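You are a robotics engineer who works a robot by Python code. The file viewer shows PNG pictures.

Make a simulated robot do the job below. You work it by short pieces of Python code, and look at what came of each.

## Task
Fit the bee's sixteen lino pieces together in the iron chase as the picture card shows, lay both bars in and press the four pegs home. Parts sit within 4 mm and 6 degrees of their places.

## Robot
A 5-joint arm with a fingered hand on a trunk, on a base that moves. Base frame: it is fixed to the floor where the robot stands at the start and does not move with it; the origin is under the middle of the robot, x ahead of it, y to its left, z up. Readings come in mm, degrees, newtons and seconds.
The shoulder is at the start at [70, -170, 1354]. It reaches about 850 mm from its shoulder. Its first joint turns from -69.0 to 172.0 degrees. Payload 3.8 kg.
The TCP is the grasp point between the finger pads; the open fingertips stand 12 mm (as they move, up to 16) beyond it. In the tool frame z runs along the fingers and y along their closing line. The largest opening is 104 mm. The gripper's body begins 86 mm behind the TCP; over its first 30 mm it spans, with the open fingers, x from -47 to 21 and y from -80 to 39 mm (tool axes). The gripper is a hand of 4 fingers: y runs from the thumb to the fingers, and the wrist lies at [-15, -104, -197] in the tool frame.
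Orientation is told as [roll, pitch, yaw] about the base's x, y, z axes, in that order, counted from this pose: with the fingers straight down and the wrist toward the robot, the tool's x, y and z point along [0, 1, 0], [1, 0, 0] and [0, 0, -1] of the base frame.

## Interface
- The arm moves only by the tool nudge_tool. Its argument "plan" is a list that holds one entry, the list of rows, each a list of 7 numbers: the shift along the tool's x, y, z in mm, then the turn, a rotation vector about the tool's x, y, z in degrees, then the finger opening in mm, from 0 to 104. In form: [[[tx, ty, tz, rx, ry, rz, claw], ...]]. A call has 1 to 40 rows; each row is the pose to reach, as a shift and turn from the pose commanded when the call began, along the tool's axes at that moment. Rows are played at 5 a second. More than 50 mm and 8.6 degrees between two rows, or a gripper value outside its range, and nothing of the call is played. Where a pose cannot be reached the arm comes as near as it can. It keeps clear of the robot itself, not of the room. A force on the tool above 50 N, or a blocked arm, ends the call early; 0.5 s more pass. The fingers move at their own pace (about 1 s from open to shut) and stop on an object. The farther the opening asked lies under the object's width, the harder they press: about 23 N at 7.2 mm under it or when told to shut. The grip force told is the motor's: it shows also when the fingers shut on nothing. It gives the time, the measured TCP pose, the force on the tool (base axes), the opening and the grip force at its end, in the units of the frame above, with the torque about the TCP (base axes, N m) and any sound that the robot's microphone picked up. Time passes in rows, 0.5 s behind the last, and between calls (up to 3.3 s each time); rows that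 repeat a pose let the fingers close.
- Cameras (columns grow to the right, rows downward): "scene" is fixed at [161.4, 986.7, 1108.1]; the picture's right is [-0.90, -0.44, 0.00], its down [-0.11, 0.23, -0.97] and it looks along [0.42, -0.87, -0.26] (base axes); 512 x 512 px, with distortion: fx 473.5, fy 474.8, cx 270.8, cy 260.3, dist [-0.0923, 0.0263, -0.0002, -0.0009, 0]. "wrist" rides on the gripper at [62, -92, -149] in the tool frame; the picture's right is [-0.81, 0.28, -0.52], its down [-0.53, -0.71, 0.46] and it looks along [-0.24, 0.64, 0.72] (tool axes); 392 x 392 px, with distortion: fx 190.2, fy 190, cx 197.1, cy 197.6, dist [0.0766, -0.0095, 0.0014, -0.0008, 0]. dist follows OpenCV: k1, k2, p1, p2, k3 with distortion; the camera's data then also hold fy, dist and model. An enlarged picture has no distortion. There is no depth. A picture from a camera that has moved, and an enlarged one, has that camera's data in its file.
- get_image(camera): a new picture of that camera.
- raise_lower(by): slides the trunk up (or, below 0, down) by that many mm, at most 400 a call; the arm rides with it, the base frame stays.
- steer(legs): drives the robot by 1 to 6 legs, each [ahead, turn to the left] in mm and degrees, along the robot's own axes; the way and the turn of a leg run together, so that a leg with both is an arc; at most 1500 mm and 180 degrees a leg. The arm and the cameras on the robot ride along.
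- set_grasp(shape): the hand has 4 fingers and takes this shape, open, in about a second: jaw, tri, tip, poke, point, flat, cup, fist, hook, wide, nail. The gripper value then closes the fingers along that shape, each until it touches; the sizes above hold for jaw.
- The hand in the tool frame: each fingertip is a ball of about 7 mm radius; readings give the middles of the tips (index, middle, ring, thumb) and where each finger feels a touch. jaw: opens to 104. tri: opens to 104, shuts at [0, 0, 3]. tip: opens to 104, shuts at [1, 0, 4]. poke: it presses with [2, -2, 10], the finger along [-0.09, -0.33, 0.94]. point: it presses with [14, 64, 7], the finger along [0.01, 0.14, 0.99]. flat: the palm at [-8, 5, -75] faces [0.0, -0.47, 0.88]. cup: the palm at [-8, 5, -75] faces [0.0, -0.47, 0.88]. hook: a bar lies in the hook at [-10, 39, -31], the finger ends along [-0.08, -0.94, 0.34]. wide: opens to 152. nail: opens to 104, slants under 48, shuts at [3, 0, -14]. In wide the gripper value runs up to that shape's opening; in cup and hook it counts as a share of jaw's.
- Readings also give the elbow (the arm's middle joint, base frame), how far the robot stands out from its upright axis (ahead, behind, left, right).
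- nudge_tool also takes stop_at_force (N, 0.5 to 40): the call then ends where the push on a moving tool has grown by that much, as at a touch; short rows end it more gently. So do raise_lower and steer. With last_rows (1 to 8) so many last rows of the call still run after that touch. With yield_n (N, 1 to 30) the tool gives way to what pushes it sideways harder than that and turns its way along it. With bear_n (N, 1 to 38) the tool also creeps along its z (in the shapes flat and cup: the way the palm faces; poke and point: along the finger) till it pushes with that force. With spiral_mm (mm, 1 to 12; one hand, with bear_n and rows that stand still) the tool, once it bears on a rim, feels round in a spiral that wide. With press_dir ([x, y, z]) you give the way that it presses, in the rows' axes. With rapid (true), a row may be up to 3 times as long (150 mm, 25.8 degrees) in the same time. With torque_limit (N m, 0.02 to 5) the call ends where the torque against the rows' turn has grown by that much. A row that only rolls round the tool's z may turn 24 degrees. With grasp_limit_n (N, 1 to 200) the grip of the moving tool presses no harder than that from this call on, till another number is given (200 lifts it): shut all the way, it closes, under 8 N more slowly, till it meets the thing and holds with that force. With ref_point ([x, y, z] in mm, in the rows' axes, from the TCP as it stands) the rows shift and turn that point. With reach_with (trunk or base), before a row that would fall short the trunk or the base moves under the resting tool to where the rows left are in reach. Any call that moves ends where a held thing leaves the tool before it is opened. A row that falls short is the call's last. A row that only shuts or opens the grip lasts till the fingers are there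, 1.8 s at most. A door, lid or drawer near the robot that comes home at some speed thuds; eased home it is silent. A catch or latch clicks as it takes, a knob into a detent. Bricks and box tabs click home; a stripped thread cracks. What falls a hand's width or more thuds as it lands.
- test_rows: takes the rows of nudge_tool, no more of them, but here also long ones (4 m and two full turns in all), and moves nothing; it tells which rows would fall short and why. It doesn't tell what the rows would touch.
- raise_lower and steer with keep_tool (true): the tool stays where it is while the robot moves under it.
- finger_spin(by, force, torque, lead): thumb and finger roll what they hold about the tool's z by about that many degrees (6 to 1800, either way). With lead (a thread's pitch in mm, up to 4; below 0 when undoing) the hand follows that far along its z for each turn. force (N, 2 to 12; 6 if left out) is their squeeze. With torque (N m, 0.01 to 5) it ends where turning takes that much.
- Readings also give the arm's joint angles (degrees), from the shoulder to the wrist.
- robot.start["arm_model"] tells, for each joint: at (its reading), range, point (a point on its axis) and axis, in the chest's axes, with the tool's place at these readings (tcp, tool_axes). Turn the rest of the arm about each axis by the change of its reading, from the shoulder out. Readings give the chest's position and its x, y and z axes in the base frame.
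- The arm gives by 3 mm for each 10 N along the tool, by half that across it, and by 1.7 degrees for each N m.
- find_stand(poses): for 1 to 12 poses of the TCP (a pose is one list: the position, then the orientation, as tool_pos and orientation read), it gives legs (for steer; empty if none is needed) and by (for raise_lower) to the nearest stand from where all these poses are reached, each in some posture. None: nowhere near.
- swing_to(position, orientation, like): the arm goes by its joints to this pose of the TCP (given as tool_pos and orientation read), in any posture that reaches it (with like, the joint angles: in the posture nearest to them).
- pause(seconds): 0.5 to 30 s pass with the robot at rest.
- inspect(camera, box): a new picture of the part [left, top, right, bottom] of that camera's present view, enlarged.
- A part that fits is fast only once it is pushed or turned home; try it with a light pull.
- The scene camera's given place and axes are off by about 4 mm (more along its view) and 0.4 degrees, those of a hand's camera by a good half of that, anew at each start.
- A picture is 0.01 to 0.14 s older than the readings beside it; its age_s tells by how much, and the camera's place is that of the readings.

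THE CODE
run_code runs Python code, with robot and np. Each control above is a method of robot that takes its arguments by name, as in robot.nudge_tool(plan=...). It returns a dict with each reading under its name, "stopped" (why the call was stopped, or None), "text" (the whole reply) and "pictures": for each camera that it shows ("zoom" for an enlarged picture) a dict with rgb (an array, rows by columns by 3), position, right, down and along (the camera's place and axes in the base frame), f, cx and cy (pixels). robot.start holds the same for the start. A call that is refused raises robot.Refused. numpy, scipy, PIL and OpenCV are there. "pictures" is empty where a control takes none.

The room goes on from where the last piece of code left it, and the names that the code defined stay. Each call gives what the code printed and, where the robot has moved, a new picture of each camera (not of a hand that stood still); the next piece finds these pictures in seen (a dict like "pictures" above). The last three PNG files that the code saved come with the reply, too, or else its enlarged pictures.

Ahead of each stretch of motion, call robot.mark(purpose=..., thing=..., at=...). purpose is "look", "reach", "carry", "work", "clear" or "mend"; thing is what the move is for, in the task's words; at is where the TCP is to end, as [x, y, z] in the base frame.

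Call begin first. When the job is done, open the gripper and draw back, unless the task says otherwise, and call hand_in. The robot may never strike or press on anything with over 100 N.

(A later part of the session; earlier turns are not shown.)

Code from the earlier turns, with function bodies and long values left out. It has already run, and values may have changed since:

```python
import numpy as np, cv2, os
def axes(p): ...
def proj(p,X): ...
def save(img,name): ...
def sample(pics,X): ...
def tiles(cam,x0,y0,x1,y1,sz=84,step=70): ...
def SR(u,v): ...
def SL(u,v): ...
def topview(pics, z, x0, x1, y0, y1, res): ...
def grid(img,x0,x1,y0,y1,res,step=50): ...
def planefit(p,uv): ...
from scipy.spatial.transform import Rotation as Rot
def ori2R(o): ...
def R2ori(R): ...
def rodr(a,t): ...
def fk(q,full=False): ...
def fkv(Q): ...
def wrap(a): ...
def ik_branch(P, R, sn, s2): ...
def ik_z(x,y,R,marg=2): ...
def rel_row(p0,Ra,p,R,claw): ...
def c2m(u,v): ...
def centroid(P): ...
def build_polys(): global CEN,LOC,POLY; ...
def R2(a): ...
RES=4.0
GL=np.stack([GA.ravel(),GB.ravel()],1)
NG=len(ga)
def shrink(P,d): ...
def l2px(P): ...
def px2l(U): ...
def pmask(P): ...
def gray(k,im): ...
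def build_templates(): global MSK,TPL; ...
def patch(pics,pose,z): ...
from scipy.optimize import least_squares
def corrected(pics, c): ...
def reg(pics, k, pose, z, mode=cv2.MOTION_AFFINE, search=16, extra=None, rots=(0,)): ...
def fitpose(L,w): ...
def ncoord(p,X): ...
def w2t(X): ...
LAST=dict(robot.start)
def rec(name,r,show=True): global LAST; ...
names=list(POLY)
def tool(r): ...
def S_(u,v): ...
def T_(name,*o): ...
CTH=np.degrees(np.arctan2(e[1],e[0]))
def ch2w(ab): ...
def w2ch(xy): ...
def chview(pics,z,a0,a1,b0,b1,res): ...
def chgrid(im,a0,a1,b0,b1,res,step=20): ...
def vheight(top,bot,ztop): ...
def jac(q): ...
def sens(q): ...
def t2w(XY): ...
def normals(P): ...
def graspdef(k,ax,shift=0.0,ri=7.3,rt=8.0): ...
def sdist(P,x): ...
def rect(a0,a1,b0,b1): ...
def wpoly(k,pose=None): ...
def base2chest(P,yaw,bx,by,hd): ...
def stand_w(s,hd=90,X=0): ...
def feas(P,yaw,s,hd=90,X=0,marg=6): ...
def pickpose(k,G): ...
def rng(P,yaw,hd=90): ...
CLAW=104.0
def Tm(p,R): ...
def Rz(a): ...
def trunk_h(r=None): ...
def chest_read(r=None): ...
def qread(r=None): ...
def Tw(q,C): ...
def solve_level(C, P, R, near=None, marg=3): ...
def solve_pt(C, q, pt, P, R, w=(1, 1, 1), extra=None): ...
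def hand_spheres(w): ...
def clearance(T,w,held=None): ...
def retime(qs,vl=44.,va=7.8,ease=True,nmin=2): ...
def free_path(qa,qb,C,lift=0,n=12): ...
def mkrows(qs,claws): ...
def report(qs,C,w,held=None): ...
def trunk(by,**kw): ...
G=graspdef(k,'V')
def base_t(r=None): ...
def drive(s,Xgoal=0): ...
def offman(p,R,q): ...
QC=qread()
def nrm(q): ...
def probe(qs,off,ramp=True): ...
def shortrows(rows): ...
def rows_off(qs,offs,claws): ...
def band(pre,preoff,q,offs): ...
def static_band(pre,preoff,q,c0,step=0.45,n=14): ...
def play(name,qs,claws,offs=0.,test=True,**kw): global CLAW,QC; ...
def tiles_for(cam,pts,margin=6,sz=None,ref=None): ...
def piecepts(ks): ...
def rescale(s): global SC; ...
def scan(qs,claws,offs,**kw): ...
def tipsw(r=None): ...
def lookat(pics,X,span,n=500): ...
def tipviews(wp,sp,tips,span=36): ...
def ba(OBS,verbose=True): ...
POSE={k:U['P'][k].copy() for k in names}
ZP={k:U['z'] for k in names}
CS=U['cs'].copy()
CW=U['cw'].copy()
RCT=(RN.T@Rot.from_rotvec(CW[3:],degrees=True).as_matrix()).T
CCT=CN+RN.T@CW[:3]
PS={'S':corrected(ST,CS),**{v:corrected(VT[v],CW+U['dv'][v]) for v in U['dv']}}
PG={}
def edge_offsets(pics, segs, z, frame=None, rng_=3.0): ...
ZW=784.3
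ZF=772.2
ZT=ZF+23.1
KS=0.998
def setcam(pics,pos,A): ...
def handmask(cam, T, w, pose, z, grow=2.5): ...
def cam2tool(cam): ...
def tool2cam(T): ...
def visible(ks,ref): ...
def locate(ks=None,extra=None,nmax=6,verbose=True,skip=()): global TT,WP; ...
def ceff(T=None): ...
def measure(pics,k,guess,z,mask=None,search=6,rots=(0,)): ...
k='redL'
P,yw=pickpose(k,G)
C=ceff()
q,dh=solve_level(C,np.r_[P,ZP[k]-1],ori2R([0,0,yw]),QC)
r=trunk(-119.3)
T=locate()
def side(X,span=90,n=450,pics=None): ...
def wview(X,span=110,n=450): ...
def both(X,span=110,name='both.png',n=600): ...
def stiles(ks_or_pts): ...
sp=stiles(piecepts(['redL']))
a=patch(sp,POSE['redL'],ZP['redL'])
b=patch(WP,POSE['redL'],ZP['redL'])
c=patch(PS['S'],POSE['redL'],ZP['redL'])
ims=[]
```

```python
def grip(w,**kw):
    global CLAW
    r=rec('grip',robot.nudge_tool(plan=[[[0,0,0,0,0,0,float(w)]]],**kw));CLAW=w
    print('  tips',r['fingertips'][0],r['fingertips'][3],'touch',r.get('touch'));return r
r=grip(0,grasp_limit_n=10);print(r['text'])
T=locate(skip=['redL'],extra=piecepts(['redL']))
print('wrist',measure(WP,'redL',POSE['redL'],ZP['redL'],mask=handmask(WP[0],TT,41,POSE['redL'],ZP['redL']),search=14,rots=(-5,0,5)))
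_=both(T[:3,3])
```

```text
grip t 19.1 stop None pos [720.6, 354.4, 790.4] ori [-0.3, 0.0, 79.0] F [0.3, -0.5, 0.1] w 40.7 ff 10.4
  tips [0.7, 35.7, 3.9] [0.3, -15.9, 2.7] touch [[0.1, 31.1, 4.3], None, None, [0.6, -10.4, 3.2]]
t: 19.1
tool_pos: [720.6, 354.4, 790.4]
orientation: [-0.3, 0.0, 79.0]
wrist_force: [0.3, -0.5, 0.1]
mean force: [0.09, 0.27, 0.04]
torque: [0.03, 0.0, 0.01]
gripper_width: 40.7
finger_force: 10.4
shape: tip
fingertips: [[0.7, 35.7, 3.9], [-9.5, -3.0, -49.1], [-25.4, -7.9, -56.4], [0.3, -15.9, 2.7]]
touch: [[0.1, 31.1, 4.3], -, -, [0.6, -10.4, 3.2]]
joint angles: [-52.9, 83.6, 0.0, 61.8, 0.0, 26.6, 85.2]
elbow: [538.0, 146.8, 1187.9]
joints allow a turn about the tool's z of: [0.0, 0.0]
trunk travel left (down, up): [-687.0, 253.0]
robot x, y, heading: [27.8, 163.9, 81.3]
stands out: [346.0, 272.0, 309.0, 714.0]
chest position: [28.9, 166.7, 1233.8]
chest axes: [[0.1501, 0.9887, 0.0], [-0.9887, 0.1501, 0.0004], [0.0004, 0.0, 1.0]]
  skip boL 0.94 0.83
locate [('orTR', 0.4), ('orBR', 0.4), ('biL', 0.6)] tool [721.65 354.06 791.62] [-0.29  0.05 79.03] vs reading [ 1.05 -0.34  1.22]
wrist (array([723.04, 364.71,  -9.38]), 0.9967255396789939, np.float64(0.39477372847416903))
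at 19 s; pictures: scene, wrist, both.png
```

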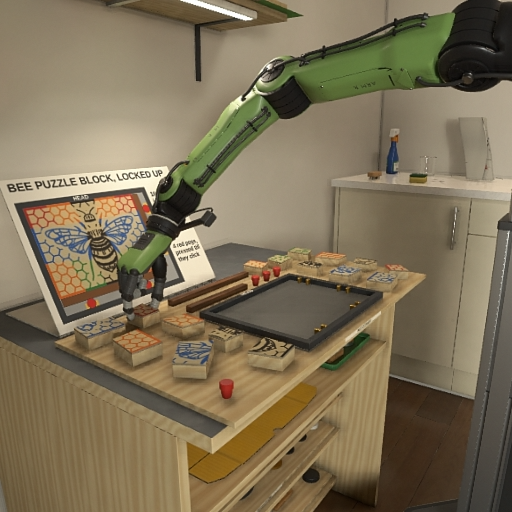

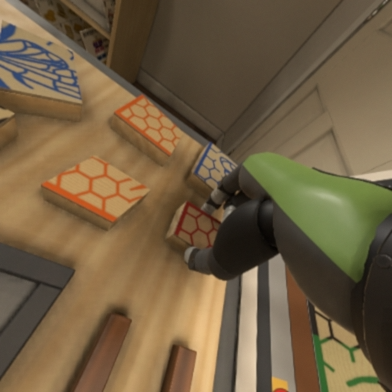

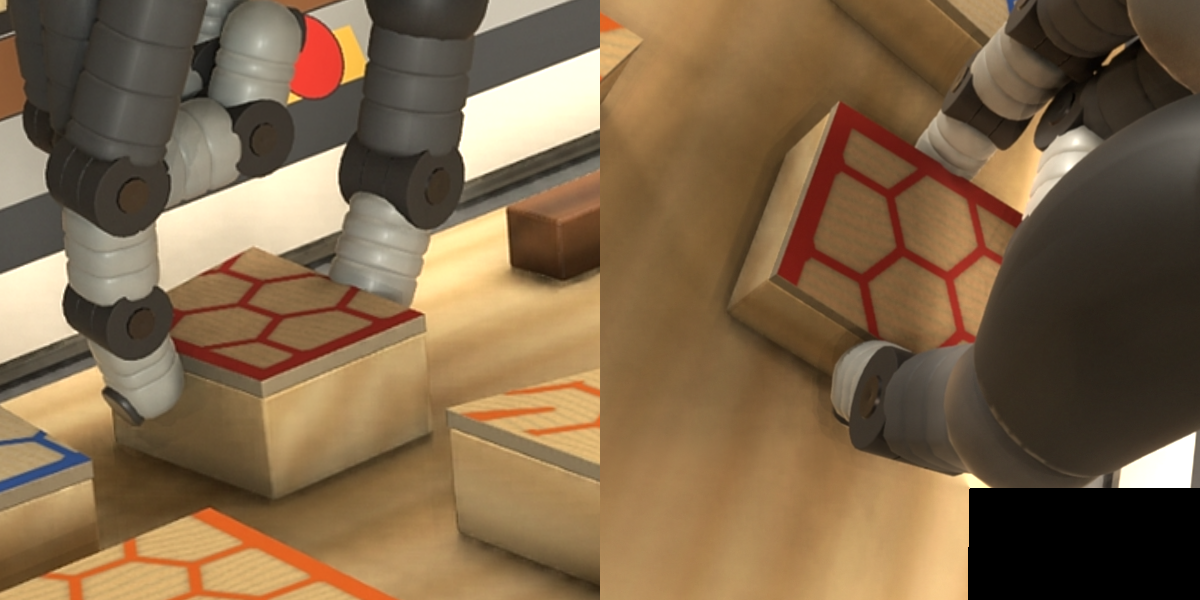

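```python
def Tp(pose,z): return Tm([pose[0],pose[1],z],Rz(pose[2]))
def chpose(k,da=0,db=0,dth=0): return np.r_[ch2w(CEN[k]*KS+[0.2+da,-0.2+db])[0],CTH+dth]
def level(T):
    o=R2ori(T[:3,:3]);return ori2R([0,0,o[2]])
k='redL'
pp,cc,fr=measure(WP,k,POSE[k],ZP[k],mask=handmask(WP[0],TT,41,POSE[k],ZP[k]),search=14)
HELD=np.linalg.inv(TT)@Tp(pp,ZP[k]);print(HELD)
C=ceff()
Tg=Tp(chpose(k),ZT+1.5)@np.linalg.inv(HELD)
qg,dh=solve_level(C,Tg[:3,3],Tg[:3,:3]);print(Tg[:3,3],R2ori(Tg[:3,:3]),qg,dh,trunk_h()+dh)
C2=C.copy();C2[2,3]+=dh
Th=Tp(chpose(k,4,-4),ZT+32)@np.linalg.inv(HELD)
qh=solve_pt(C2,qg,np.zeros(3),Th[:3,3],Th[:3,:3]);print(qh,R2ori(Tw(qh,C2)[:3,:3]))
def heldpts(k,H): 
    P=np.r_[np.c_[LOC[k],np.zeros(4)],np.c_[LOC[k],np.full(4,-23.)]];return P@H[:3,:3].T+H[:3,3]
qs=QC+np.linspace(0,1,15)[:,None]*(qh-QC)
report(qs,C2,41,heldpts(k,HELD));print(np.array([w2ch(Tw(q_,C2)[:2,3])[0] for q_ in qs]).round().tolist())
robot.mark(purpose='carry',thing='red top-left lino piece',at=[float(v) for v in Tg[:3,3]])
r=trunk(dh);print(r['fingertips'],r.get('touch'))
```

```text
[[-1.    0.03 -0.01  0.66]
 [ 0.03  1.   -0.   10.72]
 [ 0.   -0.   -1.   -0.48]
 [ 0.    0.    0.    1.  ]]
[587.47 277.92 796.33] [ -0.29   0.05 -10.32] [-29.96  40.48  83.35 -60.97 110.08] 178.02793534988254 1413.0279353498825
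[-35.24  44.21  91.97 -65.83 114.91] [  0.23  -1.79 -10.  ]
rows 15 lowest [947.0, 932.0, 918.0, 904.0, 891.0, 878.0, 866.0, 855.0, 844.0, 834.0, 826.0, 818.0, 812.0, 807.0, 804.0] card 110.0 tilt 4.0 elbow X,z max 510.0 1366.0
[[-70.0, 89.0], [-64.0, 91.0], [-58.0, 91.0], [-51.0, 90.0], [-44.0, 87.0], [-37.0, 82.0], [-29.0, 76.0], [-22.0, 68.0], [-14.0, 58.0], [-7.0, 47.0], [1.0, 33.0], [9.0, 18.0], [16.0, 2.0], [23.0, -16.0], [30.0, -36.0]]
trunk 178.0 t 21.7 stop None pos [721.1, 355.4, 969.4] ori [-0.3, 0.1, 78.9] F [1.1, 0.5, -0.6] w 39.8 ff 9.8
[[0.4, 36.5, 4.7], [-9.2, -1.1, -59.5], [-25.2, -3.7, -65.9], [0.7, -15.9, 1.8]] [[0.0, 30.5, 4.4], None, None, [0.6, -9.8, 3.2]]
at 22 s; pictures: scene, wrist
```

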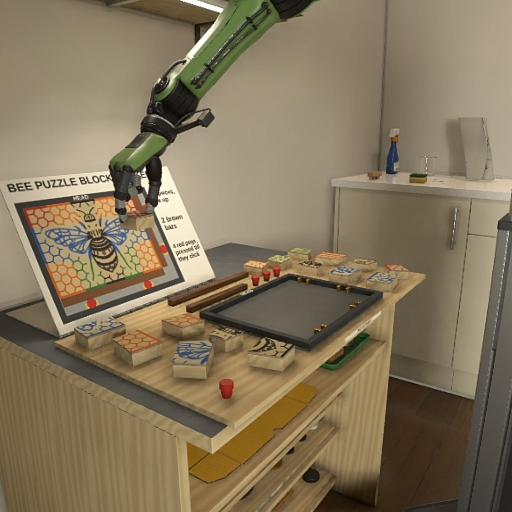

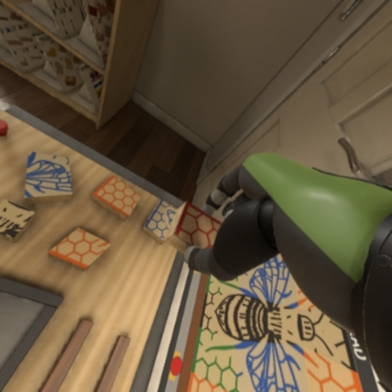

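```python
def swing(q,name='swing'):
    global QC
    C=chest_read();like=[float(v) for v in (q[0],q[1],0,q[2],0,q[3],q[4])]
    p,R=fk(q);n=nrm(q)[:3];err=None
    for o in (0,1.5,-1.5,3,-3,4.5,-4.5):
        T=C@Tm(p+n*o,R)
        try:
            r=robot.swing_to(position=[float(v) for v in T[:3,3]],orientation=[float(v) for v in R2ori(T[:3,:3])],like=like)
        except robot.Refused as e:
            err=e;print('  refused',o,e);continue
        rec(name,r);print('  goal',T[:3,3],R2ori(T[:3,:3]),'dq',qread()-q);QC=qread();return r
    raise err
r=swing(qh);print(r['text'])
print(static_band([],[],QC,0))
```

```text
swing t 24.6 stop None pos [583.5, 276.2, 827.7] ori [0.5, -1.7, -9.9] F [0.7, 1.1, -0.5] w 38.9 ff 9.8
  goal [583.1  274.73 827.66] [ 0.24 -1.76 -9.98] dq [ 0.04 -0.01 -0.07  0.13  0.09]
t: 24.6
tool_pos: [583.5, 276.2, 827.7]
orientation: [0.5, -1.7, -9.9]
wrist_force: [0.7, 1.1, -0.5]
torque: [0.02, -0.02, 0.01]
gripper_width: 38.9
finger_force: 9.8
shape: tip
fingertips: [[0.4, 36.5, 4.7], [-9.2, -1.1, -59.5], [-25.2, -3.7, -65.9], [0.7, -15.9, 1.8]]
touch: [[0.2, 30.8, 4.5], -, -, [0.9, -9.4, 2.7]]
joint angles: [-35.2, 44.2, 0.0, 91.9, 0.0, -65.7, 115.0]
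elbow: [423.1, 59.9, 1197.2]
trunk travel left (down, up): [-865.0, 75.0]
robot x, y, heading: [27.8, 163.9, 81.3]
stands out: [273.0, 272.0, 309.0, 586.0]
chest position: [29.3, 165.3, 1413.1]
chest axes: [[0.1501, 0.9887, 0.0], [-0.9887, 0.1501, 0.0004], [0.0004, -0.0001, 1.0]]
(nan, nan)
at 25 s; pictures: scene, wrist
```

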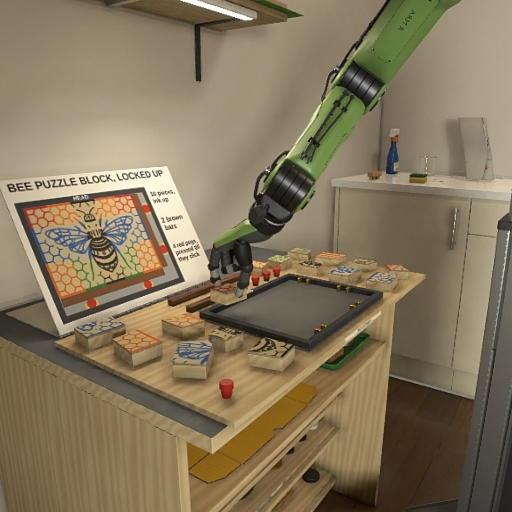

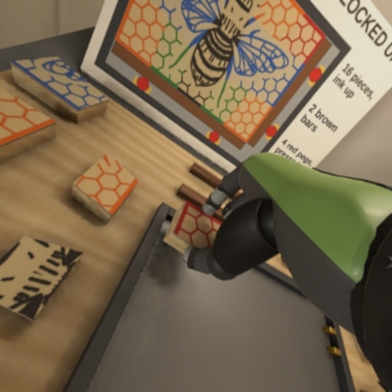

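```python
def patchT(pics,T):
    X=np.c_[GL*KS,np.zeros(len(GL))]@T[:3,:3].T+T[:3,3];return sample(pics,X).reshape(NG,NG,3)
def fingermask(cam,Ttool,T,r=None,grow=2.0):
    r=r or LAST;f=np.array(r['fingertips']);i,t=f[0],f[3]
    caps=[(i,i+[0,5,-15],7.6),(i+[0,5,-15],[3,i[1]*0.6+24,-38],9.3),([3,i[1]*0.6+24,-38],[5,35,-80],11),(t,t+[0,-3-0.12*(t[1]+40),-21],9),(t+[0,-3-0.12*(t[1]+40),-21],[0,t[1]*0.45-27,-52],10.5),([0,t[1]*0.45-27,-52],[0,-42,-85],16),(f[1],[-10,5,-28],7.5),([-10,5,-28],[-10,33,-31],9)]
    X=np.c_[GL*KS,np.zeros(len(GL))]@T[:3,:3].T+T[:3,3];o=np.array(cam['position']);d=X-o;L=np.linalg.norm(d,axis=1);d/=L[:,None]
    ok=np.ones(len(X),bool)
    for a,b,rr in caps:
        for s_ in np.linspace(0,1,7):
            c=Ttool[:3,:3]@(np.array(a)*(1-s_)+np.array(b)*s_)+Ttool[:3,3]-o
            s=np.minimum(d@c,L-4);ok&=np.linalg.norm(c-d*s[:,None],axis=1)>rr+grow
    return (ok.reshape(NG,NG)*255).astype(np.uint8)
def regT(pics,k,T,mask,search=4,rots=(0,),mode=cv2.MOTION_AFFINE):
    im=patchT(pics,T);valid=cv2.erode((im.sum(2)>1).astype(np.uint8)*255,np.ones((7,7)))&mask
    g=gray(k,im);t=gray(k,TPL[k]);W=np.eye(2,3,dtype=np.float32)
    if search:
        s=int(search*RES/2);g2=cv2.copyMakeBorder(cv2.pyrDown(g),s,s,s,s,cv2.BORDER_REPLICATE);best=(-2,)
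        for a in rots:
            M=cv2.getRotationMatrix2D((NG/2,NG/2),a,1)
            t2=cv2.pyrDown(cv2.warpAffine(t,M,(NG,NG)));m2=(cv2.pyrDown(cv2.warpAffine(MSK[k],M,(NG,NG))&valid)>200).astype(np.float32)
            rr=np.nan_to_num(cv2.matchTemplate(g2,t2,cv2.TM_CCOEFF_NORMED,mask=m2),posinf=0,neginf=0);_,v,_,l=cv2.minMaxLoc(rr)
            if v>best[0]: M[:,2]+=2*(np.array(l)-s);best=(v,M.astype(np.float32))
        W=best[1]
    Wi=cv2.invertAffineTransform(W).astype(np.float32)
    for sg,md in ((2.5,cv2.MOTION_EUCLIDEAN),(1.2,mode)):
        vm=cv2.warpAffine(valid,Wi,(NG,NG),flags=cv2.INTER_NEAREST)&MSK[k]
        cc,Wi=cv2.findTransformECC(cv2.GaussianBlur(g,(0,0),sg),cv2.GaussianBlur(t,(0,0),sg),Wi,md,(3,60,1e-5),vm,1)
    W=cv2.invertAffineTransform(Wi)
    yy,xx=np.nonzero(vm);c=np.array([xx.mean(),yy.mean()]);ev,V=np.linalg.eigh(np.cov(xx,yy))
    Upx=c+np.array([[1,1],[1,-1],[-1,-1],[-1,1]])*np.sqrt(ev)@V.T
    L=px2l(Upx);Xs=np.c_[px2l(Upx@W[:,:2].T+W[:,2])*KS,np.zeros(4)]@T[:3,:3].T+T[:3,3]
    return cc,vm.sum()/MSK[k].sum(),L,Xs,im,valid
def pose6(k,T0,Ttool,views,search=4,rots=(0,),sz=1.0,stilt=2.0,dbg=None):
    T=T0.copy()
    for it in range(2):
        obs=[];ims=[];info=[]
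        for pics in views:
            m=fingermask(pics[0],Ttool,T) if Ttool is not None else np.full((NG,NG),255,np.uint8)
            try: cc,fr,L,Xs,im,valid=regT(pics,k,T,m,search if it==0 else 1.5,rots if it==0 else (0,))
            except Exception as e: info.append('fail');ims.append(patchT(pics,T));continue
            info.append((round(cc,3),round(float(fr),2)));ims.append(im*(0.55+0.45*(valid[...,None]>0)))
            if cc>0.9 and fr>0.15: obs.append((pics[0],L,ncoord(pics[0],Xs),np.linalg.norm(Xs[0]-pics[0]['position'])))
        def mk(x): return Tm(T0[:3,3]+x[:3],Rot.from_rotvec(x[3:],degrees=True).as_matrix()@T0[:3,:3])
        def f(x):
            Tx=mk(x[:6]);r=[x[:2]/30,x[2:3]/sz,x[3:5]/stilt,x[5:6]/30,x[6:]/0.3]
            for j,(cam,L,nc,d) in enumerate(obs):
                r.append(((ncoord(cam,np.c_[L*KS,np.zeros(4)]@Tx[:3,:3].T+Tx[:3,3])-nc)*d+(x[6:] if j==1 else 0)).ravel()/0.06)
            return np.concatenate(r)
        s=least_squares(f,np.zeros(8));T=mk(s.x[:6])
    if dbg:
        o=[]
        for im in ims:
            im=np.clip(im*1.3,0,255).astype(np.uint8).copy();cv2.polylines(im,[np.round(l2px(LOC[k])*16).astype(np.int32)],True,(0,255,255),1,cv2.LINE_AA,4);o.append(im)
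        save(np.concatenate(o,1),dbg)
    print('  pose6',k,info,'delta',s.x[:6].round(2),'res',np.abs(s.fun[8:]).max().round(1) if len(obs) else None)
    return T,len(obs)
def chof(k,T):
    ab=w2ch(T[:2,3])[0]-CEN[k]*KS-[0.2,-0.2];return np.r_[ab,T[2,3]-ZT,wrap(np.degrees(np.arctan2(T[1,0],T[0,0]))-CTH)]
def heldpts_w(k,H,T): return heldpts(k,H)[:4]@T[:3,:3].T+T[:3,3]
k='redL'
Tr=Tm(*tool(LAST))
T=locate(skip=[k],extra=np.r_[heldpts_w(k,HELD,Tr),np.c_[ch2w([[0,0],[0,-50],[0,-100],[0,-150]]),[ZW]*4]])
sp=stiles(heldpts_w(k,HELD,TT))
Tk,n=pose6(k,TT@HELD,TT,[WP,sp],dbg='p.png');print(chof(k,Tk));print(np.linalg.inv(TT)@Tk)
print(edge_offsets(WP,[((0,-30),(0,-60)),((0,-70),(0,-120)),((-12,-10),(-12,-50)),((-12,-70),(-12,-120)),((-11,12),(-2,12))],ZW).T)
_=both(T[:3,3])
```

```text
locate [('thor', 0.3), ('orTR', 0.4), ('boL', 0.4)] tool [583.21 274.99 826.87] [  0.38  -1.66 -10.1 ] vs reading [-0.29 -1.21 -0.83]
  pose6 redL [(0.813, 0.69), (0.851, 0.78)] delta [0. 0. 0. 0. 0. 0.] res None
[ 3.5  -3.79 32.37  0.23]
[[-1.    0.03 -0.01  0.66]
 [ 0.03  1.   -0.   10.72]
 [ 0.   -0.   -1.   -0.48]
 [ 0.    0.    0.    1.  ]]
[[ 0.1   0.    1.    0.9   0.  ]
 [19.75 20.65 11.02  7.03 29.  ]]
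at 25 s; pictures: p.png, both.png
```

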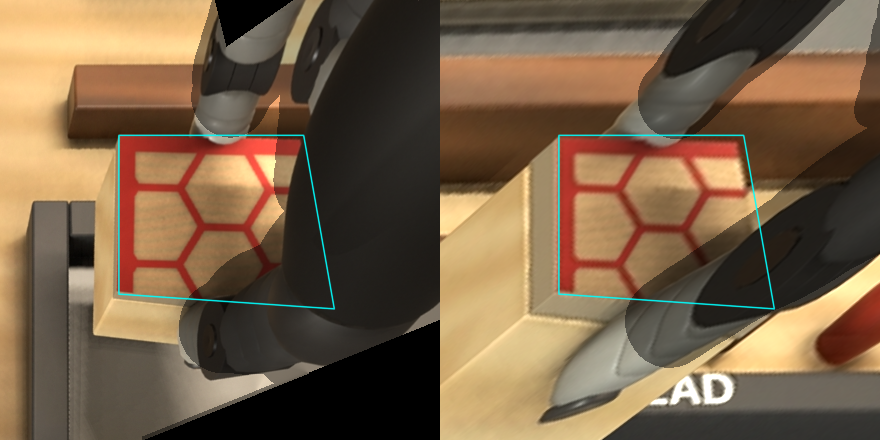

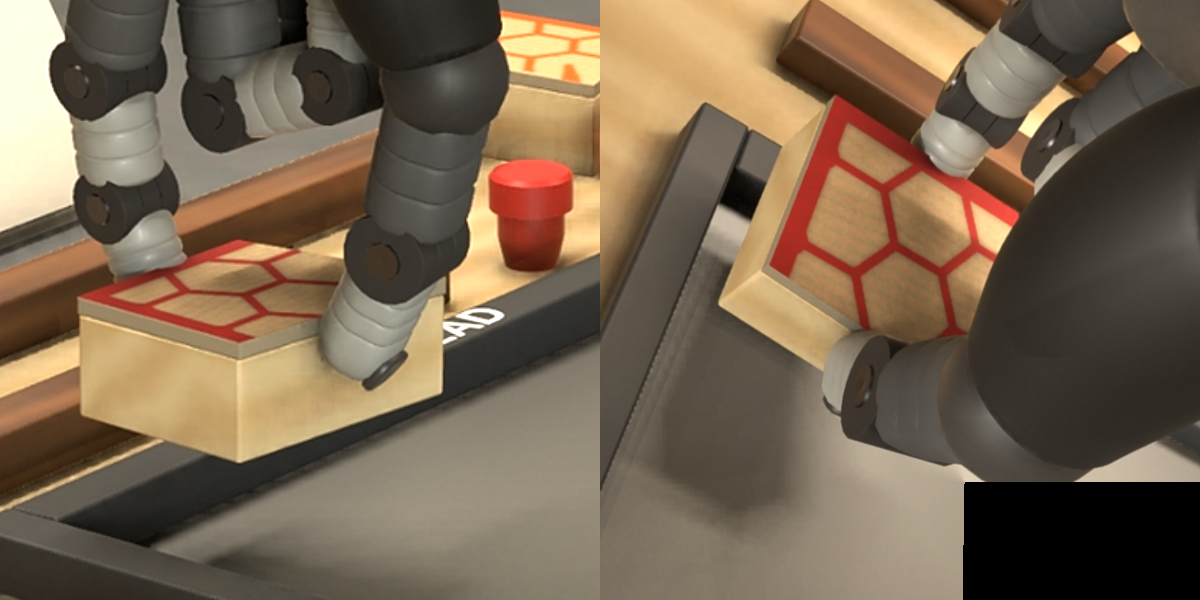

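```python
def gray(k,im):
    im=im.astype(np.float32)+4
    if k[:2] in('or','re'): return np.log((im[...,1]*.6+im[...,2]*.4)/im[...,0]).astype(np.float32)
    if k[:2] in('bo','bi'): return np.log(im[...,0]/im[...,2]).astype(np.float32)
    if k[:2]=='gr': return np.log(im[...,0]/im[...,1]).astype(np.float32)
    g=im[...,:2].mean(2);bg=cv2.GaussianBlur(cv2.morphologyEx(g,cv2.MORPH_CLOSE,cv2.getStructuringElement(cv2.MORPH_ELLIPSE,(45,45))),(0,0),4)
    return (g/bg).astype(np.float32)
Tk,n=pose6(k,TT@HELD,TT,[WP,sp],dbg='p.png');print(chof(k,Tk));HELD=np.linalg.inv(TT)@Tk;print(HELD)
def piece_path(C,k,H,wps,q=None,w=(1,1,3)):
    q=QC if q is None else q;out=[];pt=(H@[0,0,-18,1])[:3]
    for da,db,dz,dth in wps:
        Tk=Tp(chpose(k,da,db,dth),ZT+dz);Tg=Tk@np.linalg.inv(H)
        q=solve_pt(C,q,pt,(Tk@[0,0,-18,1])[:3],Tg[:3,:3],w);out.append(q)
    return np.array(out)
def tilt_of(T): return np.degrees(np.arccos(min(1,T[2,2])))
C=ceff();c0=chof(k,Tk)
wps=[(3.5,-3.5,28,0),(3.5,-3.5,21,0),(3,-3,14,0),(3,-3,8,0),(2.5,-2.5,4,0),(1.5,-1.5,2.2,0),(0.4,-0.4,1.8,0),(-0.5,0.5,1.8,0)]
qs=piece_path(C,k,HELD,wps)
for q_ in qs: print(chof(k,Tw(q_,C)@HELD),round(tilt_of(Tw(q_,C)@HELD),2))
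r=play('down',qs,0,stop_at_force=4);print(r['text'])
```

```text
pose6 redL [(0.986, 0.69), (0.982, 0.78)] delta [-0.21  0.42  0.01  0.47  0.33 -1.03] res 0.4
[ 3.12 -4.07 32.38 -0.8 ]
[[-1.    0.01 -0.01  1.04]
 [ 0.01  1.    0.01 10.43]
 [ 0.01  0.01 -1.   -0.5 ]
 [ 0.    0.    0.    1.  ]]
[ 3.58 -3.83 28.    0.03] 1.1
[ 3.54 -3.68 21.    0.02] 0.59
[ 3.01 -3.04 14.    0.  ] 0.13
[ 2.98 -2.91  8.   -0.01] 0.28
[ 2.47 -2.34  4.   -0.01] 0.52
[ 1.46 -1.32  2.2  -0.01] 0.58
[ 0.37 -0.24  1.8  -0.01] 0.53
[-0.53  0.65  1.8  -0.01] 0.48
down t 26.9 stop None pos [587.9, 279.0, 798.4] ori [-0.6, 0.0, -9.1] F [-0.5, -0.5, 0.4] w 39.1 ff 9.6
  dq [ 0.02  0.08  0.15 -0.22 -0.  ]
t: 26.9
tool_pos: [587.9, 279.0, 798.4]
orientation: [-0.6, 0.0, -9.1]
wrist_force: [-0.5, -0.5, 0.4]
torque: [-0.01, 0.02, -0.05]
gripper_width: 39.1
finger_force: 9.6
shape: tip
fingertips: [[0.0, 34.6, 4.4], [-9.2, -1.1, -59.5], [-25.2, -3.7, -65.9], [0.1, -16.0, 3.2]]
touch: [[-0.7, 31.2, 4.7], -, -, [-0.1, -10.3, 2.7]]
joint angles: [-30.0, 40.7, 0.0, 83.4, 0.0, -60.8, 109.0]
elbow: [406.4, 71.5, 1177.5]
joints allow a turn about the tool's z of: [0.0, 0.0]
trunk travel left (down, up): [-865.0, 75.0]
robot x, y, heading: [27.8, 163.9, 81.3]
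stands out: [278.0, 272.0, 309.0, 592.0]
chest position: [29.1, 165.2, 1411.3]
chest axes: [[0.1502, 0.9886, 0.0002], [-0.9886, 0.1502, 0.0003], [0.0002, -0.0002, 1.0]]
at 27 s; pictures: scene, wrist, p.png
```

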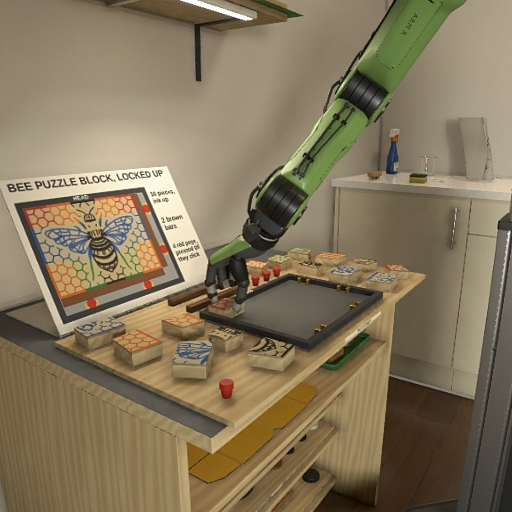

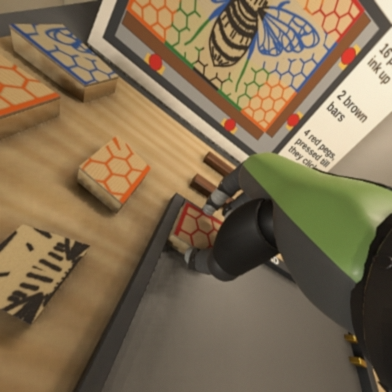

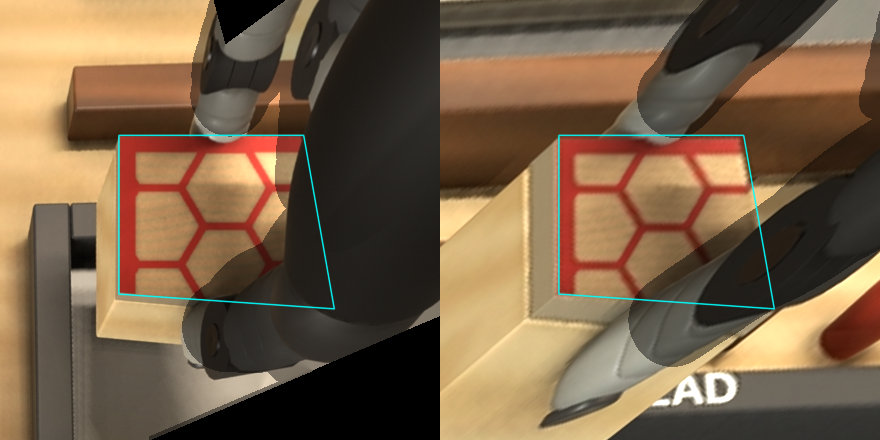

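```python
def look_held(k,dbg=None,extra=None):
    global HELD
    Tr=Tm(*tool(LAST));e=heldpts_w(k,HELD,Tr)
    locate(skip=[k],extra=e if extra is None else np.r_[e,extra])
    sp=stiles(heldpts_w(k,HELD,TT))
    Tk,n=pose6(k,TT@HELD,TT,[WP,sp],dbg=dbg)
    if n: HELD=np.linalg.inv(TT)@Tk
    print('  in chase',chof(k,Tk),'tilt',round(tilt_of(Tk),1),'in hand',HELD[:3,3])
    return Tk
Tk=look_held('redL')
_=both(TT[:3,3])
```

```text
locate [('thor', 0.4), ('orTR', 0.3), ('boL', 0.5)] tool [587.74 278.33 797.09] [-0.82  0.   -9.25] vs reading [-0.16 -0.67 -1.31]
  pose6 redL [(0.991, 0.68), (0.988, 0.79)] delta [-0.3  -0.55  0.32 -2.69  0.83  0.84] res 0.5
  in chase [-0.45 -0.3   2.59  0.88] tilt 3.0 in hand [ 0.45 10.23 -0.81]
at 27 s; pictures: both.png
```

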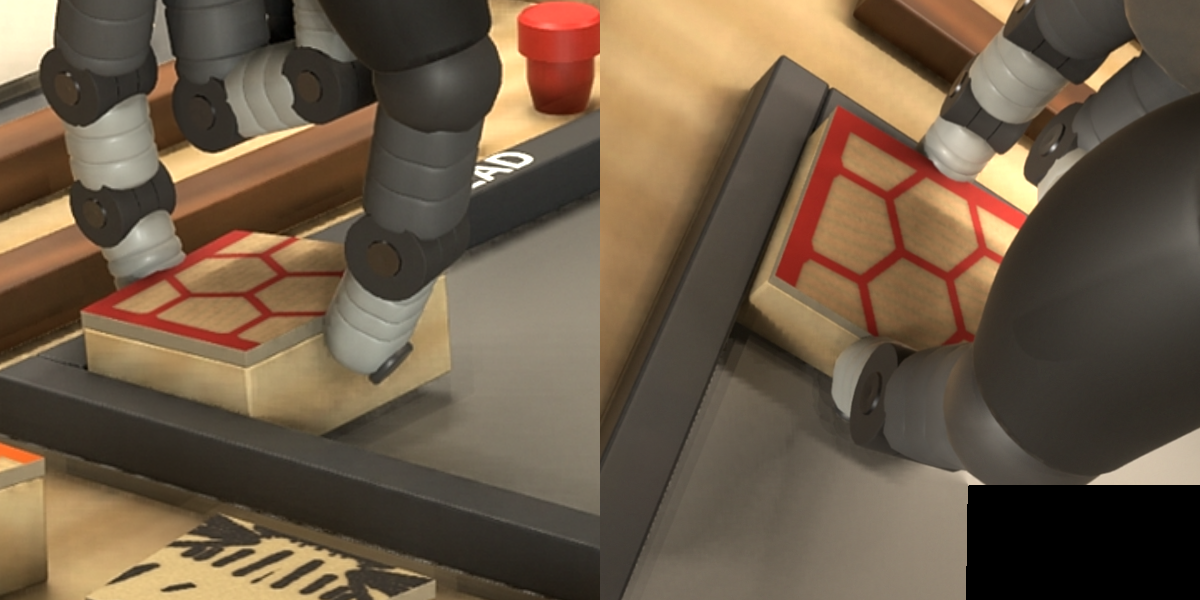

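```python
def tool_path(C,wps,R,q=None,w=(1,1,3),pt=np.zeros(3)):
    q=QC if q is None else q;out=[]
    for P in wps: q=solve_pt(C,q,pt,np.array(P,float),R,w);out.append(q)
    return np.array(out)
C=ceff();P0=TT[:3,3];R=TT[:3,:3]
qs=np.r_[[QC],tool_path(C,[P0+[0,0,z] for z in (4,12,24,36,44)],R)]
robot.mark(purpose='clear',thing='red top-left lino piece',at=[float(v) for v in P0+[0,0,44]])
r=play('release',qs,74);print(r['fingertips'])
def look_placed(k,guess=None,dbg=None,search=5,rots=(0,),z=None,loc=True):
    T0=Tp(chpose(k) if guess is None else guess,ZT if z is None else z)
    e=np.c_[LOC[k],np.zeros(4)]@T0[:3,:3].T+T0[:3,3]
    if loc: locate(skip=[k],extra=e)
    Tk,n=pose6(k,T0,TT,[WP,stiles(e)],search=search,rots=rots,dbg=dbg,sz=1.5)
    print('  placed',k,chof(k,Tk),'tilt',round(tilt_of(Tk),1))
    if n: POSE[k]=np.r_[Tk[:2,3],np.degrees(np.arctan2(Tk[1,0],Tk[0,0]))];ZP[k]=Tk[2,3]
    return Tk
Tk=look_placed('redL',dbg='p.png')
```

```text
release t 29.4 stop None pos [588.1, 279.1, 840.8] ori [0.0, -3.3, -9.2] F [-0.1, 0.3, 0.1] w 74.6 ff 0.0
  dq [ 0.4  -0.15 -0.37  0.   -0.34]
[[0.1, 44.0, 3.9], [-8.6, -3.8, -47.4], [-25.5, -7.9, -55.7], [0.4, -45.3, 2.6]]
locate [('thor', 0.5), ('orTR', 0.4), ('boL', 0.6)] tool [589.57 279.44 840.82] [-0.   -3.27 -9.24] vs reading [1.47 0.34 0.02]
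  pose6 redL [(0.999, 0.98), (0.993, 1.0)] delta [-0.53  0.21  0.97 -0.   -0.08 -0.02] res 0.5
  placed redL [-0.12 -0.55  0.97 -0.02] tilt 0.1
at 29 s; pictures: scene, wrist, p.png
```

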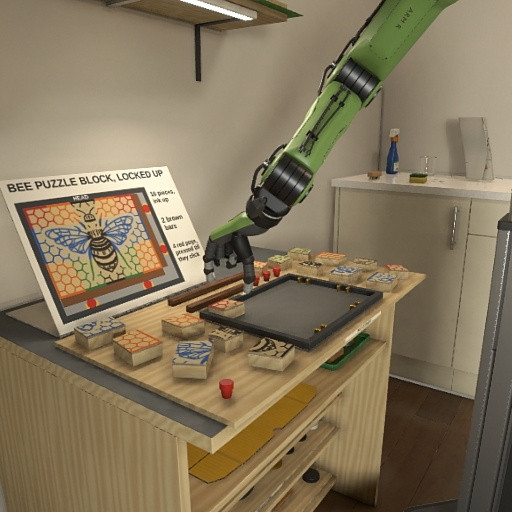

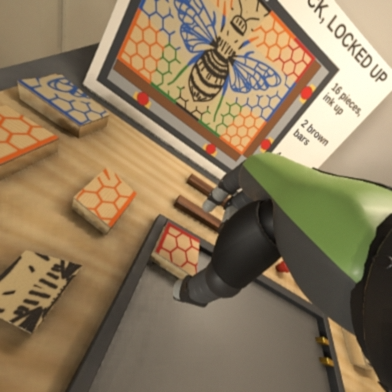

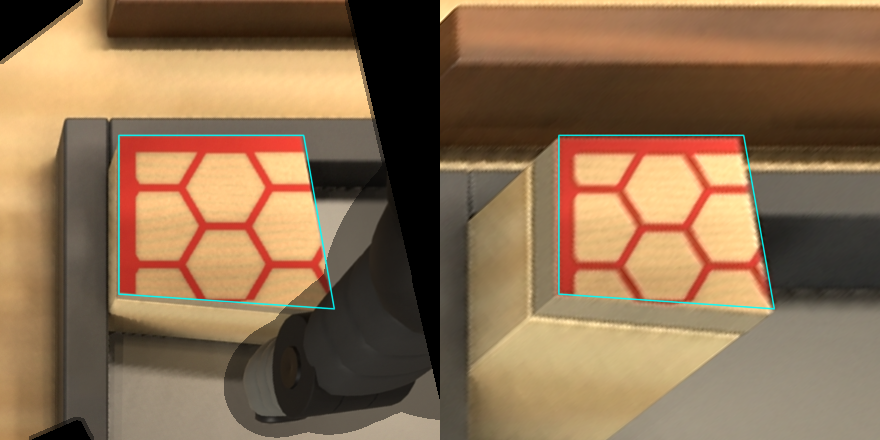

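```python
ZT=796.2;ZB=768.1;PH=24.0
DONE=['redL']
def is_green(q): return abs(sens(q)[2])>8
def goto(P,R,hover=45,held=None,name='',hoff=(0,0),force_red=False):
    C=chest_read();q,dh=solve_level(C,np.array(P,float),R)
    green=is_green(q) and not force_red
    if green:
        C2=C.copy();C2[2,3]+=dh;qh=solve_pt(C2,q,np.zeros(3),np.array(P)+[hoff[0],hoff[1],hover],R,(1,1,3));up=dh
    else:
        qh,up=solve_level(C,np.array(P)+[hoff[0],hoff[1],hover],R,q)
    Cs=C.copy();Cs[2,3]+=max(up,0)
    qs=QC+np.linspace(0,1,12)[:,None]*(qh-QC)
    print('goto',name,'green' if green else 'red','q',qh.round(),'trunk',round(up,1),'sens',sens(q))
    report(qs,Cs,CLAW if held is None else LAST['gripper_width'],held)
    cl=np.array([clearance(Tw(q_,Cs),CLAW,held) for q_ in qs])
    assert cl[:,0].min()>ZT+4 and cl[:,1].min()>20,'path too low'
    assert trunk_h()+up<1485
    if up>3: trunk(up)
    swing(qh)
    if up<-3 and (green or up<-25): trunk(up)
    return green
def pickgoal(k,G,depth):
    P,yw=pickpose(k,G);return np.r_[P,ZP[k]+4.2-depth],ori2R([0,0,yw])
k='boL';G=graspdef(k,'V');P,R=pickgoal(k,G,6)
robot.mark(purpose='reach',thing='left outer wing lino piece',at=[float(v) for v in P])
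goto(P,R,45,name=k)
T=locate();print(P-T[:3,3],R2ori(R))
```

```text
goto boL red q [-54.  99.  64.  20. 107.] trunk -203.0 sens [ 0.85 -0.8   0.39  2.76 -1.64]
rows 12 lowest [828.0, 838.0, 851.0, 866.0, 883.0, 902.0, 921.0, 942.0, 963.0, 984.0, 1006.0, 1027.0] card 119.0 tilt 9.0 elbow X,z max 512.0 1419.0
swing t 32.2 stop None pos [737.4, 458.0, 1039.1] ori [0.1, 0.0, 71.6] F [0.5, 0.2, 0.6] w 74.6 ff 0.0
  goal [ 736.87  456.94 1038.26] [ 0.   -0.   71.65] dq [ 0.09 -0.02 -0.16  0.14  0.04]
trunk -203.0 t 35.1 stop None pos [737.7, 458.0, 836.5] ori [0.1, -0.1, 71.5] F [0.1, 0.9, -0.6] w 74.6 ff 0.0
locate [('orBR', 0.5), ('boL', 0.3)] tool [736.95 457.9  835.45] [ 0.1  -0.17 71.53] vs reading [-0.75 -0.1  -1.05]
[ -0.08  -0.96 -45.17] [ 0.    0.   71.65]
at 35 s; pictures: scene, wrist, 443_zoom.png, 444_zoom.png, 445_zoom.png
```

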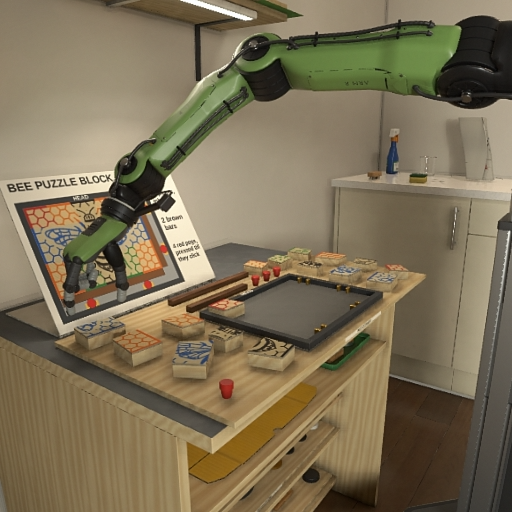

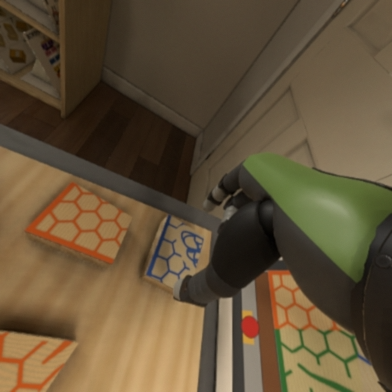

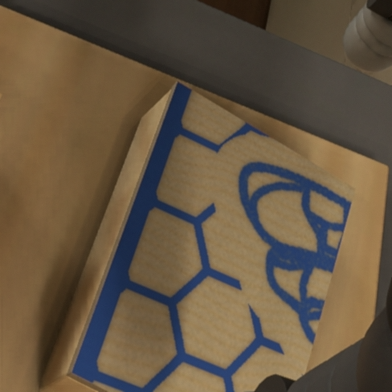

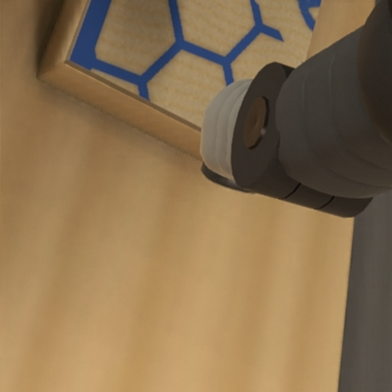

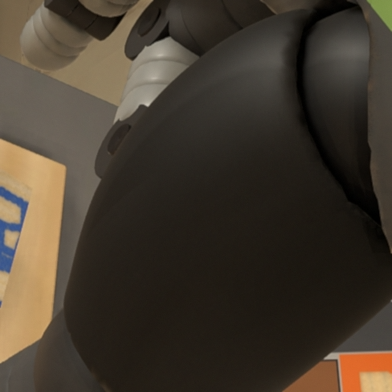

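```python
grip(90)
r=trunk(P[2]-T[2,3],stop_at_force=5);print(r['fingertips'],r.get('touch'))
def look_table(k,dbg=None):
    T0=Tp(POSE[k],ZP[k]);e=piecepts([k])
    locate(skip=[k],extra=e)
    Tk,n=pose6(k,T0,TT,[WP,stiles(e)],search=13,dbg=dbg,sz=.5,stilt=1);return Tk
Tk=look_table(k,'p.png');print(np.linalg.inv(TT)@Tk)
```

```text
grip t 35.6 stop None pos [737.8, 457.9, 836.0] ori [0.1, -0.1, 71.5] F [0.3, -0.7, -0.8] w 89.8 ff 0.0
  tips [-0.2, 51.7, 4.1] [-0.7, -52.9, 2.8] touch None
trunk -45.2 t 38.9 stop None pos [735.4, 458.2, 791.1] ori [0.0, -0.1, 71.5] F [-0.2, 0.3, -0.1] w 89.9 ff 0.0
[[-0.2, 51.7, 4.1], [-8.6, -3.8, -47.4], [-25.5, -7.9, -55.7], [-0.7, -52.9, 2.8]] None
locate [('orBR', 0.7)] tool [737.12 457.86 790.14] [-0.04 -0.15 71.46] vs reading [ 1.72 -0.34 -0.96]
  pose6 boL [(0.962, 0.77), (0.987, 1.0)] delta [-0.04  0.02  0.23 -0.03 -0.05 -0.01] res 1.2
[[-1.    0.09  0.   -0.01]
 [ 0.09  1.    0.   -0.45]
 [-0.    0.   -1.   -2.18]
 [ 0.    0.    0.    1.  ]]
at 39 s; pictures: scene, wrist, p.png
```

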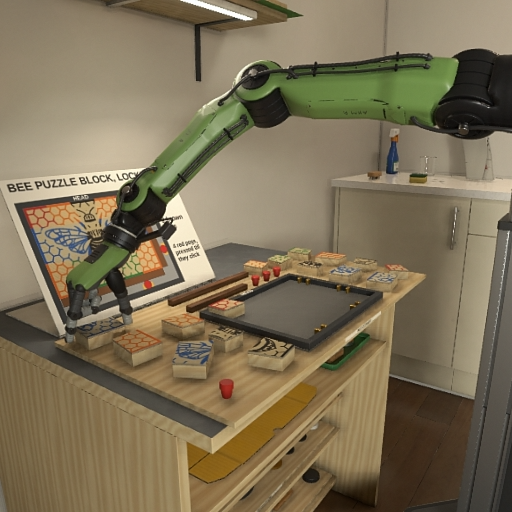

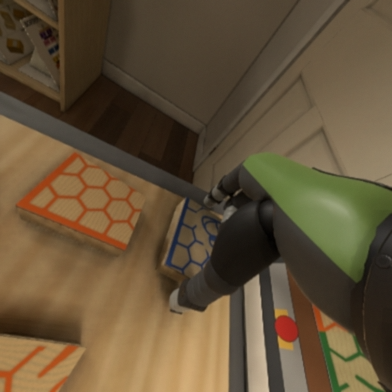

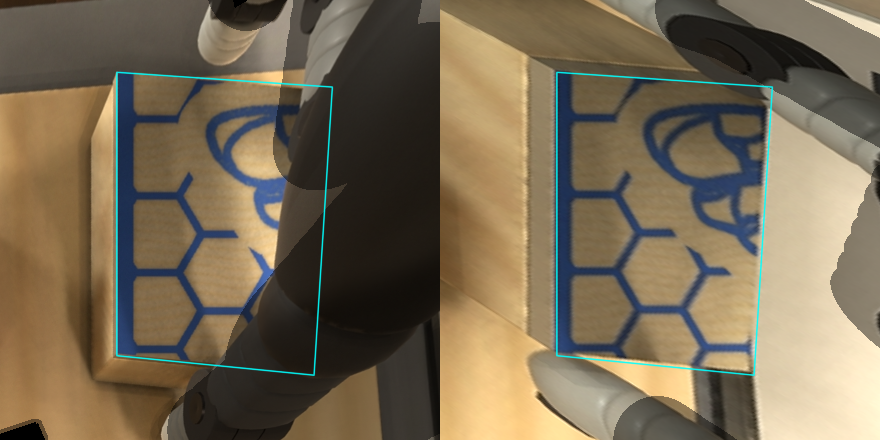

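```python
def take(k,force=10):
    global HELD
    r=grip(0,grasp_limit_n=force)
    T0=Tp(POSE[k],ZP[k]);e=piecepts([k]);locate(skip=[k],extra=e)
    Tk,n=pose6(k,T0,TT,[WP,stiles(e)],search=8,rots=(-4,0,4),sz=.5,stilt=1.5)
    HELD=np.linalg.inv(TT)@Tk;print('  in hand',HELD[:3,3],'tilt',round(tilt_of(Tk),1))
    assert abs(r['gripper_width']-G['w'])<6 and n
def carry(k,da,db,hover=40,dz=0,hoff=(0,0),thing=None):
    Tg=Tp(chpose(k,da,db),ZT+dz)@np.linalg.inv(HELD)
    robot.mark(purpose='carry',thing=thing or NAME[k],at=[float(v) for v in Tg[:3,3]])
    g=goto(Tg[:3,3],Tg[:3,:3],hover,held=heldpts(k,HELD),name=k,hoff=hoff)
    return look_held(k)
NAME=dict(redL='red top-left lino piece',orTL='orange top-left lino piece',head="bee's head lino piece",orTR='orange top-right lino piece',redR='red top-right lino piece',boL='left outer wing lino piece',biL='left inner wing lino piece',thor="bee's thorax lino piece",abd="bee's abdomen lino piece",biR='right inner wing lino piece',boR='right outer wing lino piece',orBL='orange bottom-left lino piece',grL='left green lino piece',tail="bee's tail lino piece",grR='right green lino piece',orBR='orange bottom-right lino piece')
take(k)
Tk=carry(k,2,-22,hover=34)
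_=both(TT[:3,3],span=140)
```

```text
grip t 40.6 stop None pos [735.3, 458.1, 790.9] ori [0.0, -0.1, 71.5] F [0.5, 0.8, 0.5] w 65.1 ff 10.3
  tips [0.2, 39.8, 4.3] [0.8, -40.0, 2.7] touch [[0.5, 35.8, 4.9], None, None, [-0.7, -35.7, 3.0]]
locate [('orBR', 0.7)] tool [736.91 457.72 790.03] [-0.02 -0.12 71.47] vs reading [ 1.61 -0.38 -0.87]
  pose6 boL [(0.987, 0.7), (0.988, 0.94)] delta [ 0.27  1.32  0.33  0.09 -0.08 -0.12] res 1.0
  in hand [-0.05  1.08 -2.39] tilt 0.1
goto boL green q [-41.  46. 113. -85. 123.] trunk 184.7 sens [ -0.03   1.06 -12.07   3.51  -2.08]
rows 12 lowest [955.0, 928.0, 903.0, 880.0, 860.0, 842.0, 827.0, 815.0, 807.0, 803.0, 802.0, 805.0] card 108.0 tilt 7.0 elbow X,z max 512.0 1356.0
trunk 184.7 t 43.1 stop None pos [736.5, 457.2, 973.3] ori [0.1, -0.1, 71.5] F [0.6, 0.9, -0.8] w 66.3 ff 9.9
  refused 0 it found no way there; nothing moved
  refused 1.5 it found no way there; nothing moved
  refused -1.5 it found no way there; nothing moved
  refused 3 it found no way there; nothing moved
  refused -3 it found no way there; nothing moved
  refused 4.5 it found no way there; nothing moved
  refused -4.5 it found no way there; nothing moved
Traceback (most recent call last):
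  File "code49", line 12, in carry
    g=goto(Tg[:3,3],Tg[:3,:3],hover,held=heldpts(k,HELD),name=k,hoff=hoff)
  File "code47", line 20, in goto
    swing(qh)
    ~~~~~^^^^
  File "code42", line 13, in swing
    raise err
  File "code42", line 9, in swing
    r=robot.swing_to(position=[float(v) for v in T[:3,3]],orientation=[float(v) for v in R2ori(T[:3,:3])],like=like)
Refused: it found no way there; nothing moved
at 43 s; pictures: scene, wrist, 471_zoom.png, 473_zoom.png, 474_zoom.png
```

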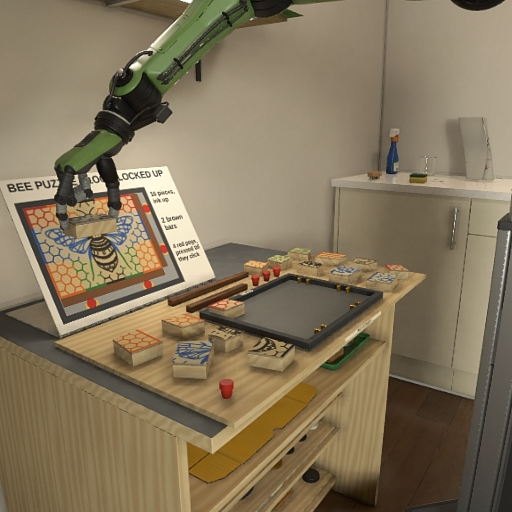

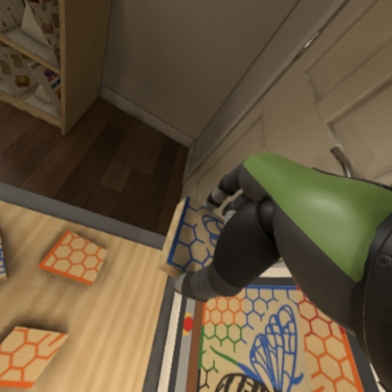

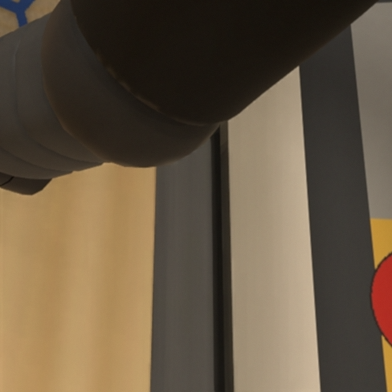

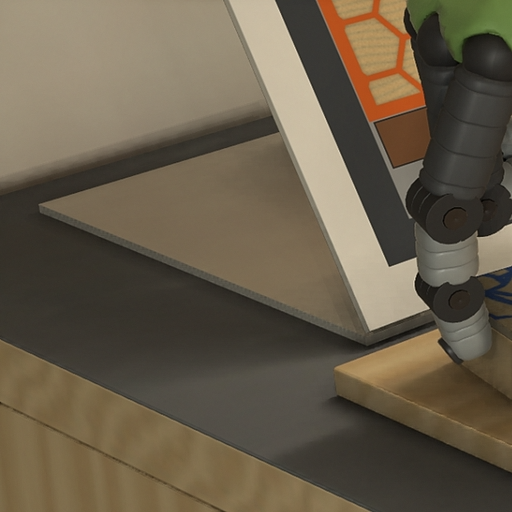

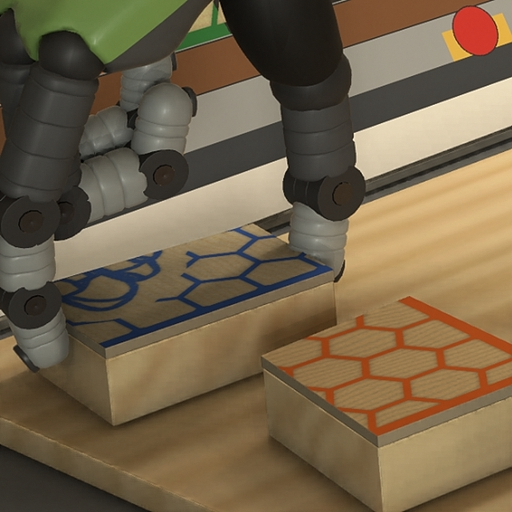

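```python
C=chest_read()
Tg=Tp(chpose(k,2,-22),ZT)@np.linalg.inv(HELD)
q,dh=solve_level(C,Tg[:3,3],Tg[:3,:3]);print(q,dh)
for hv in (0,20,34,50):
    qh=solve_pt(C,q,np.zeros(3),Tg[:3,3]+[0,0,hv],Tg[:3,:3],(1,1,3))
    qs=QC+np.linspace(0,1,36)[1:,None]*(qh-QC)
    print(hv,qh,shortrows(rows_off(qs,0,0))[1][:330])
print(static_band([],[],QC,0))
```

```text
[-37.31  41.99 106.36 -80.06 117.92] -0.850459317953893
0 [-37.23  41.89 106.17 -79.92 117.82] every row is in reach
20 [-39.18  44.31 110.41 -83.15 120.36] every row is in reach
34 [-40.52  46.1  113.27 -85.4  122.23] every row is in reach
50 [-42.03  48.23 116.44 -87.98 124.47] every row is in reach
(-2.9250000000000003, 3.375)
at 43 s; pictures: scene, wrist
```

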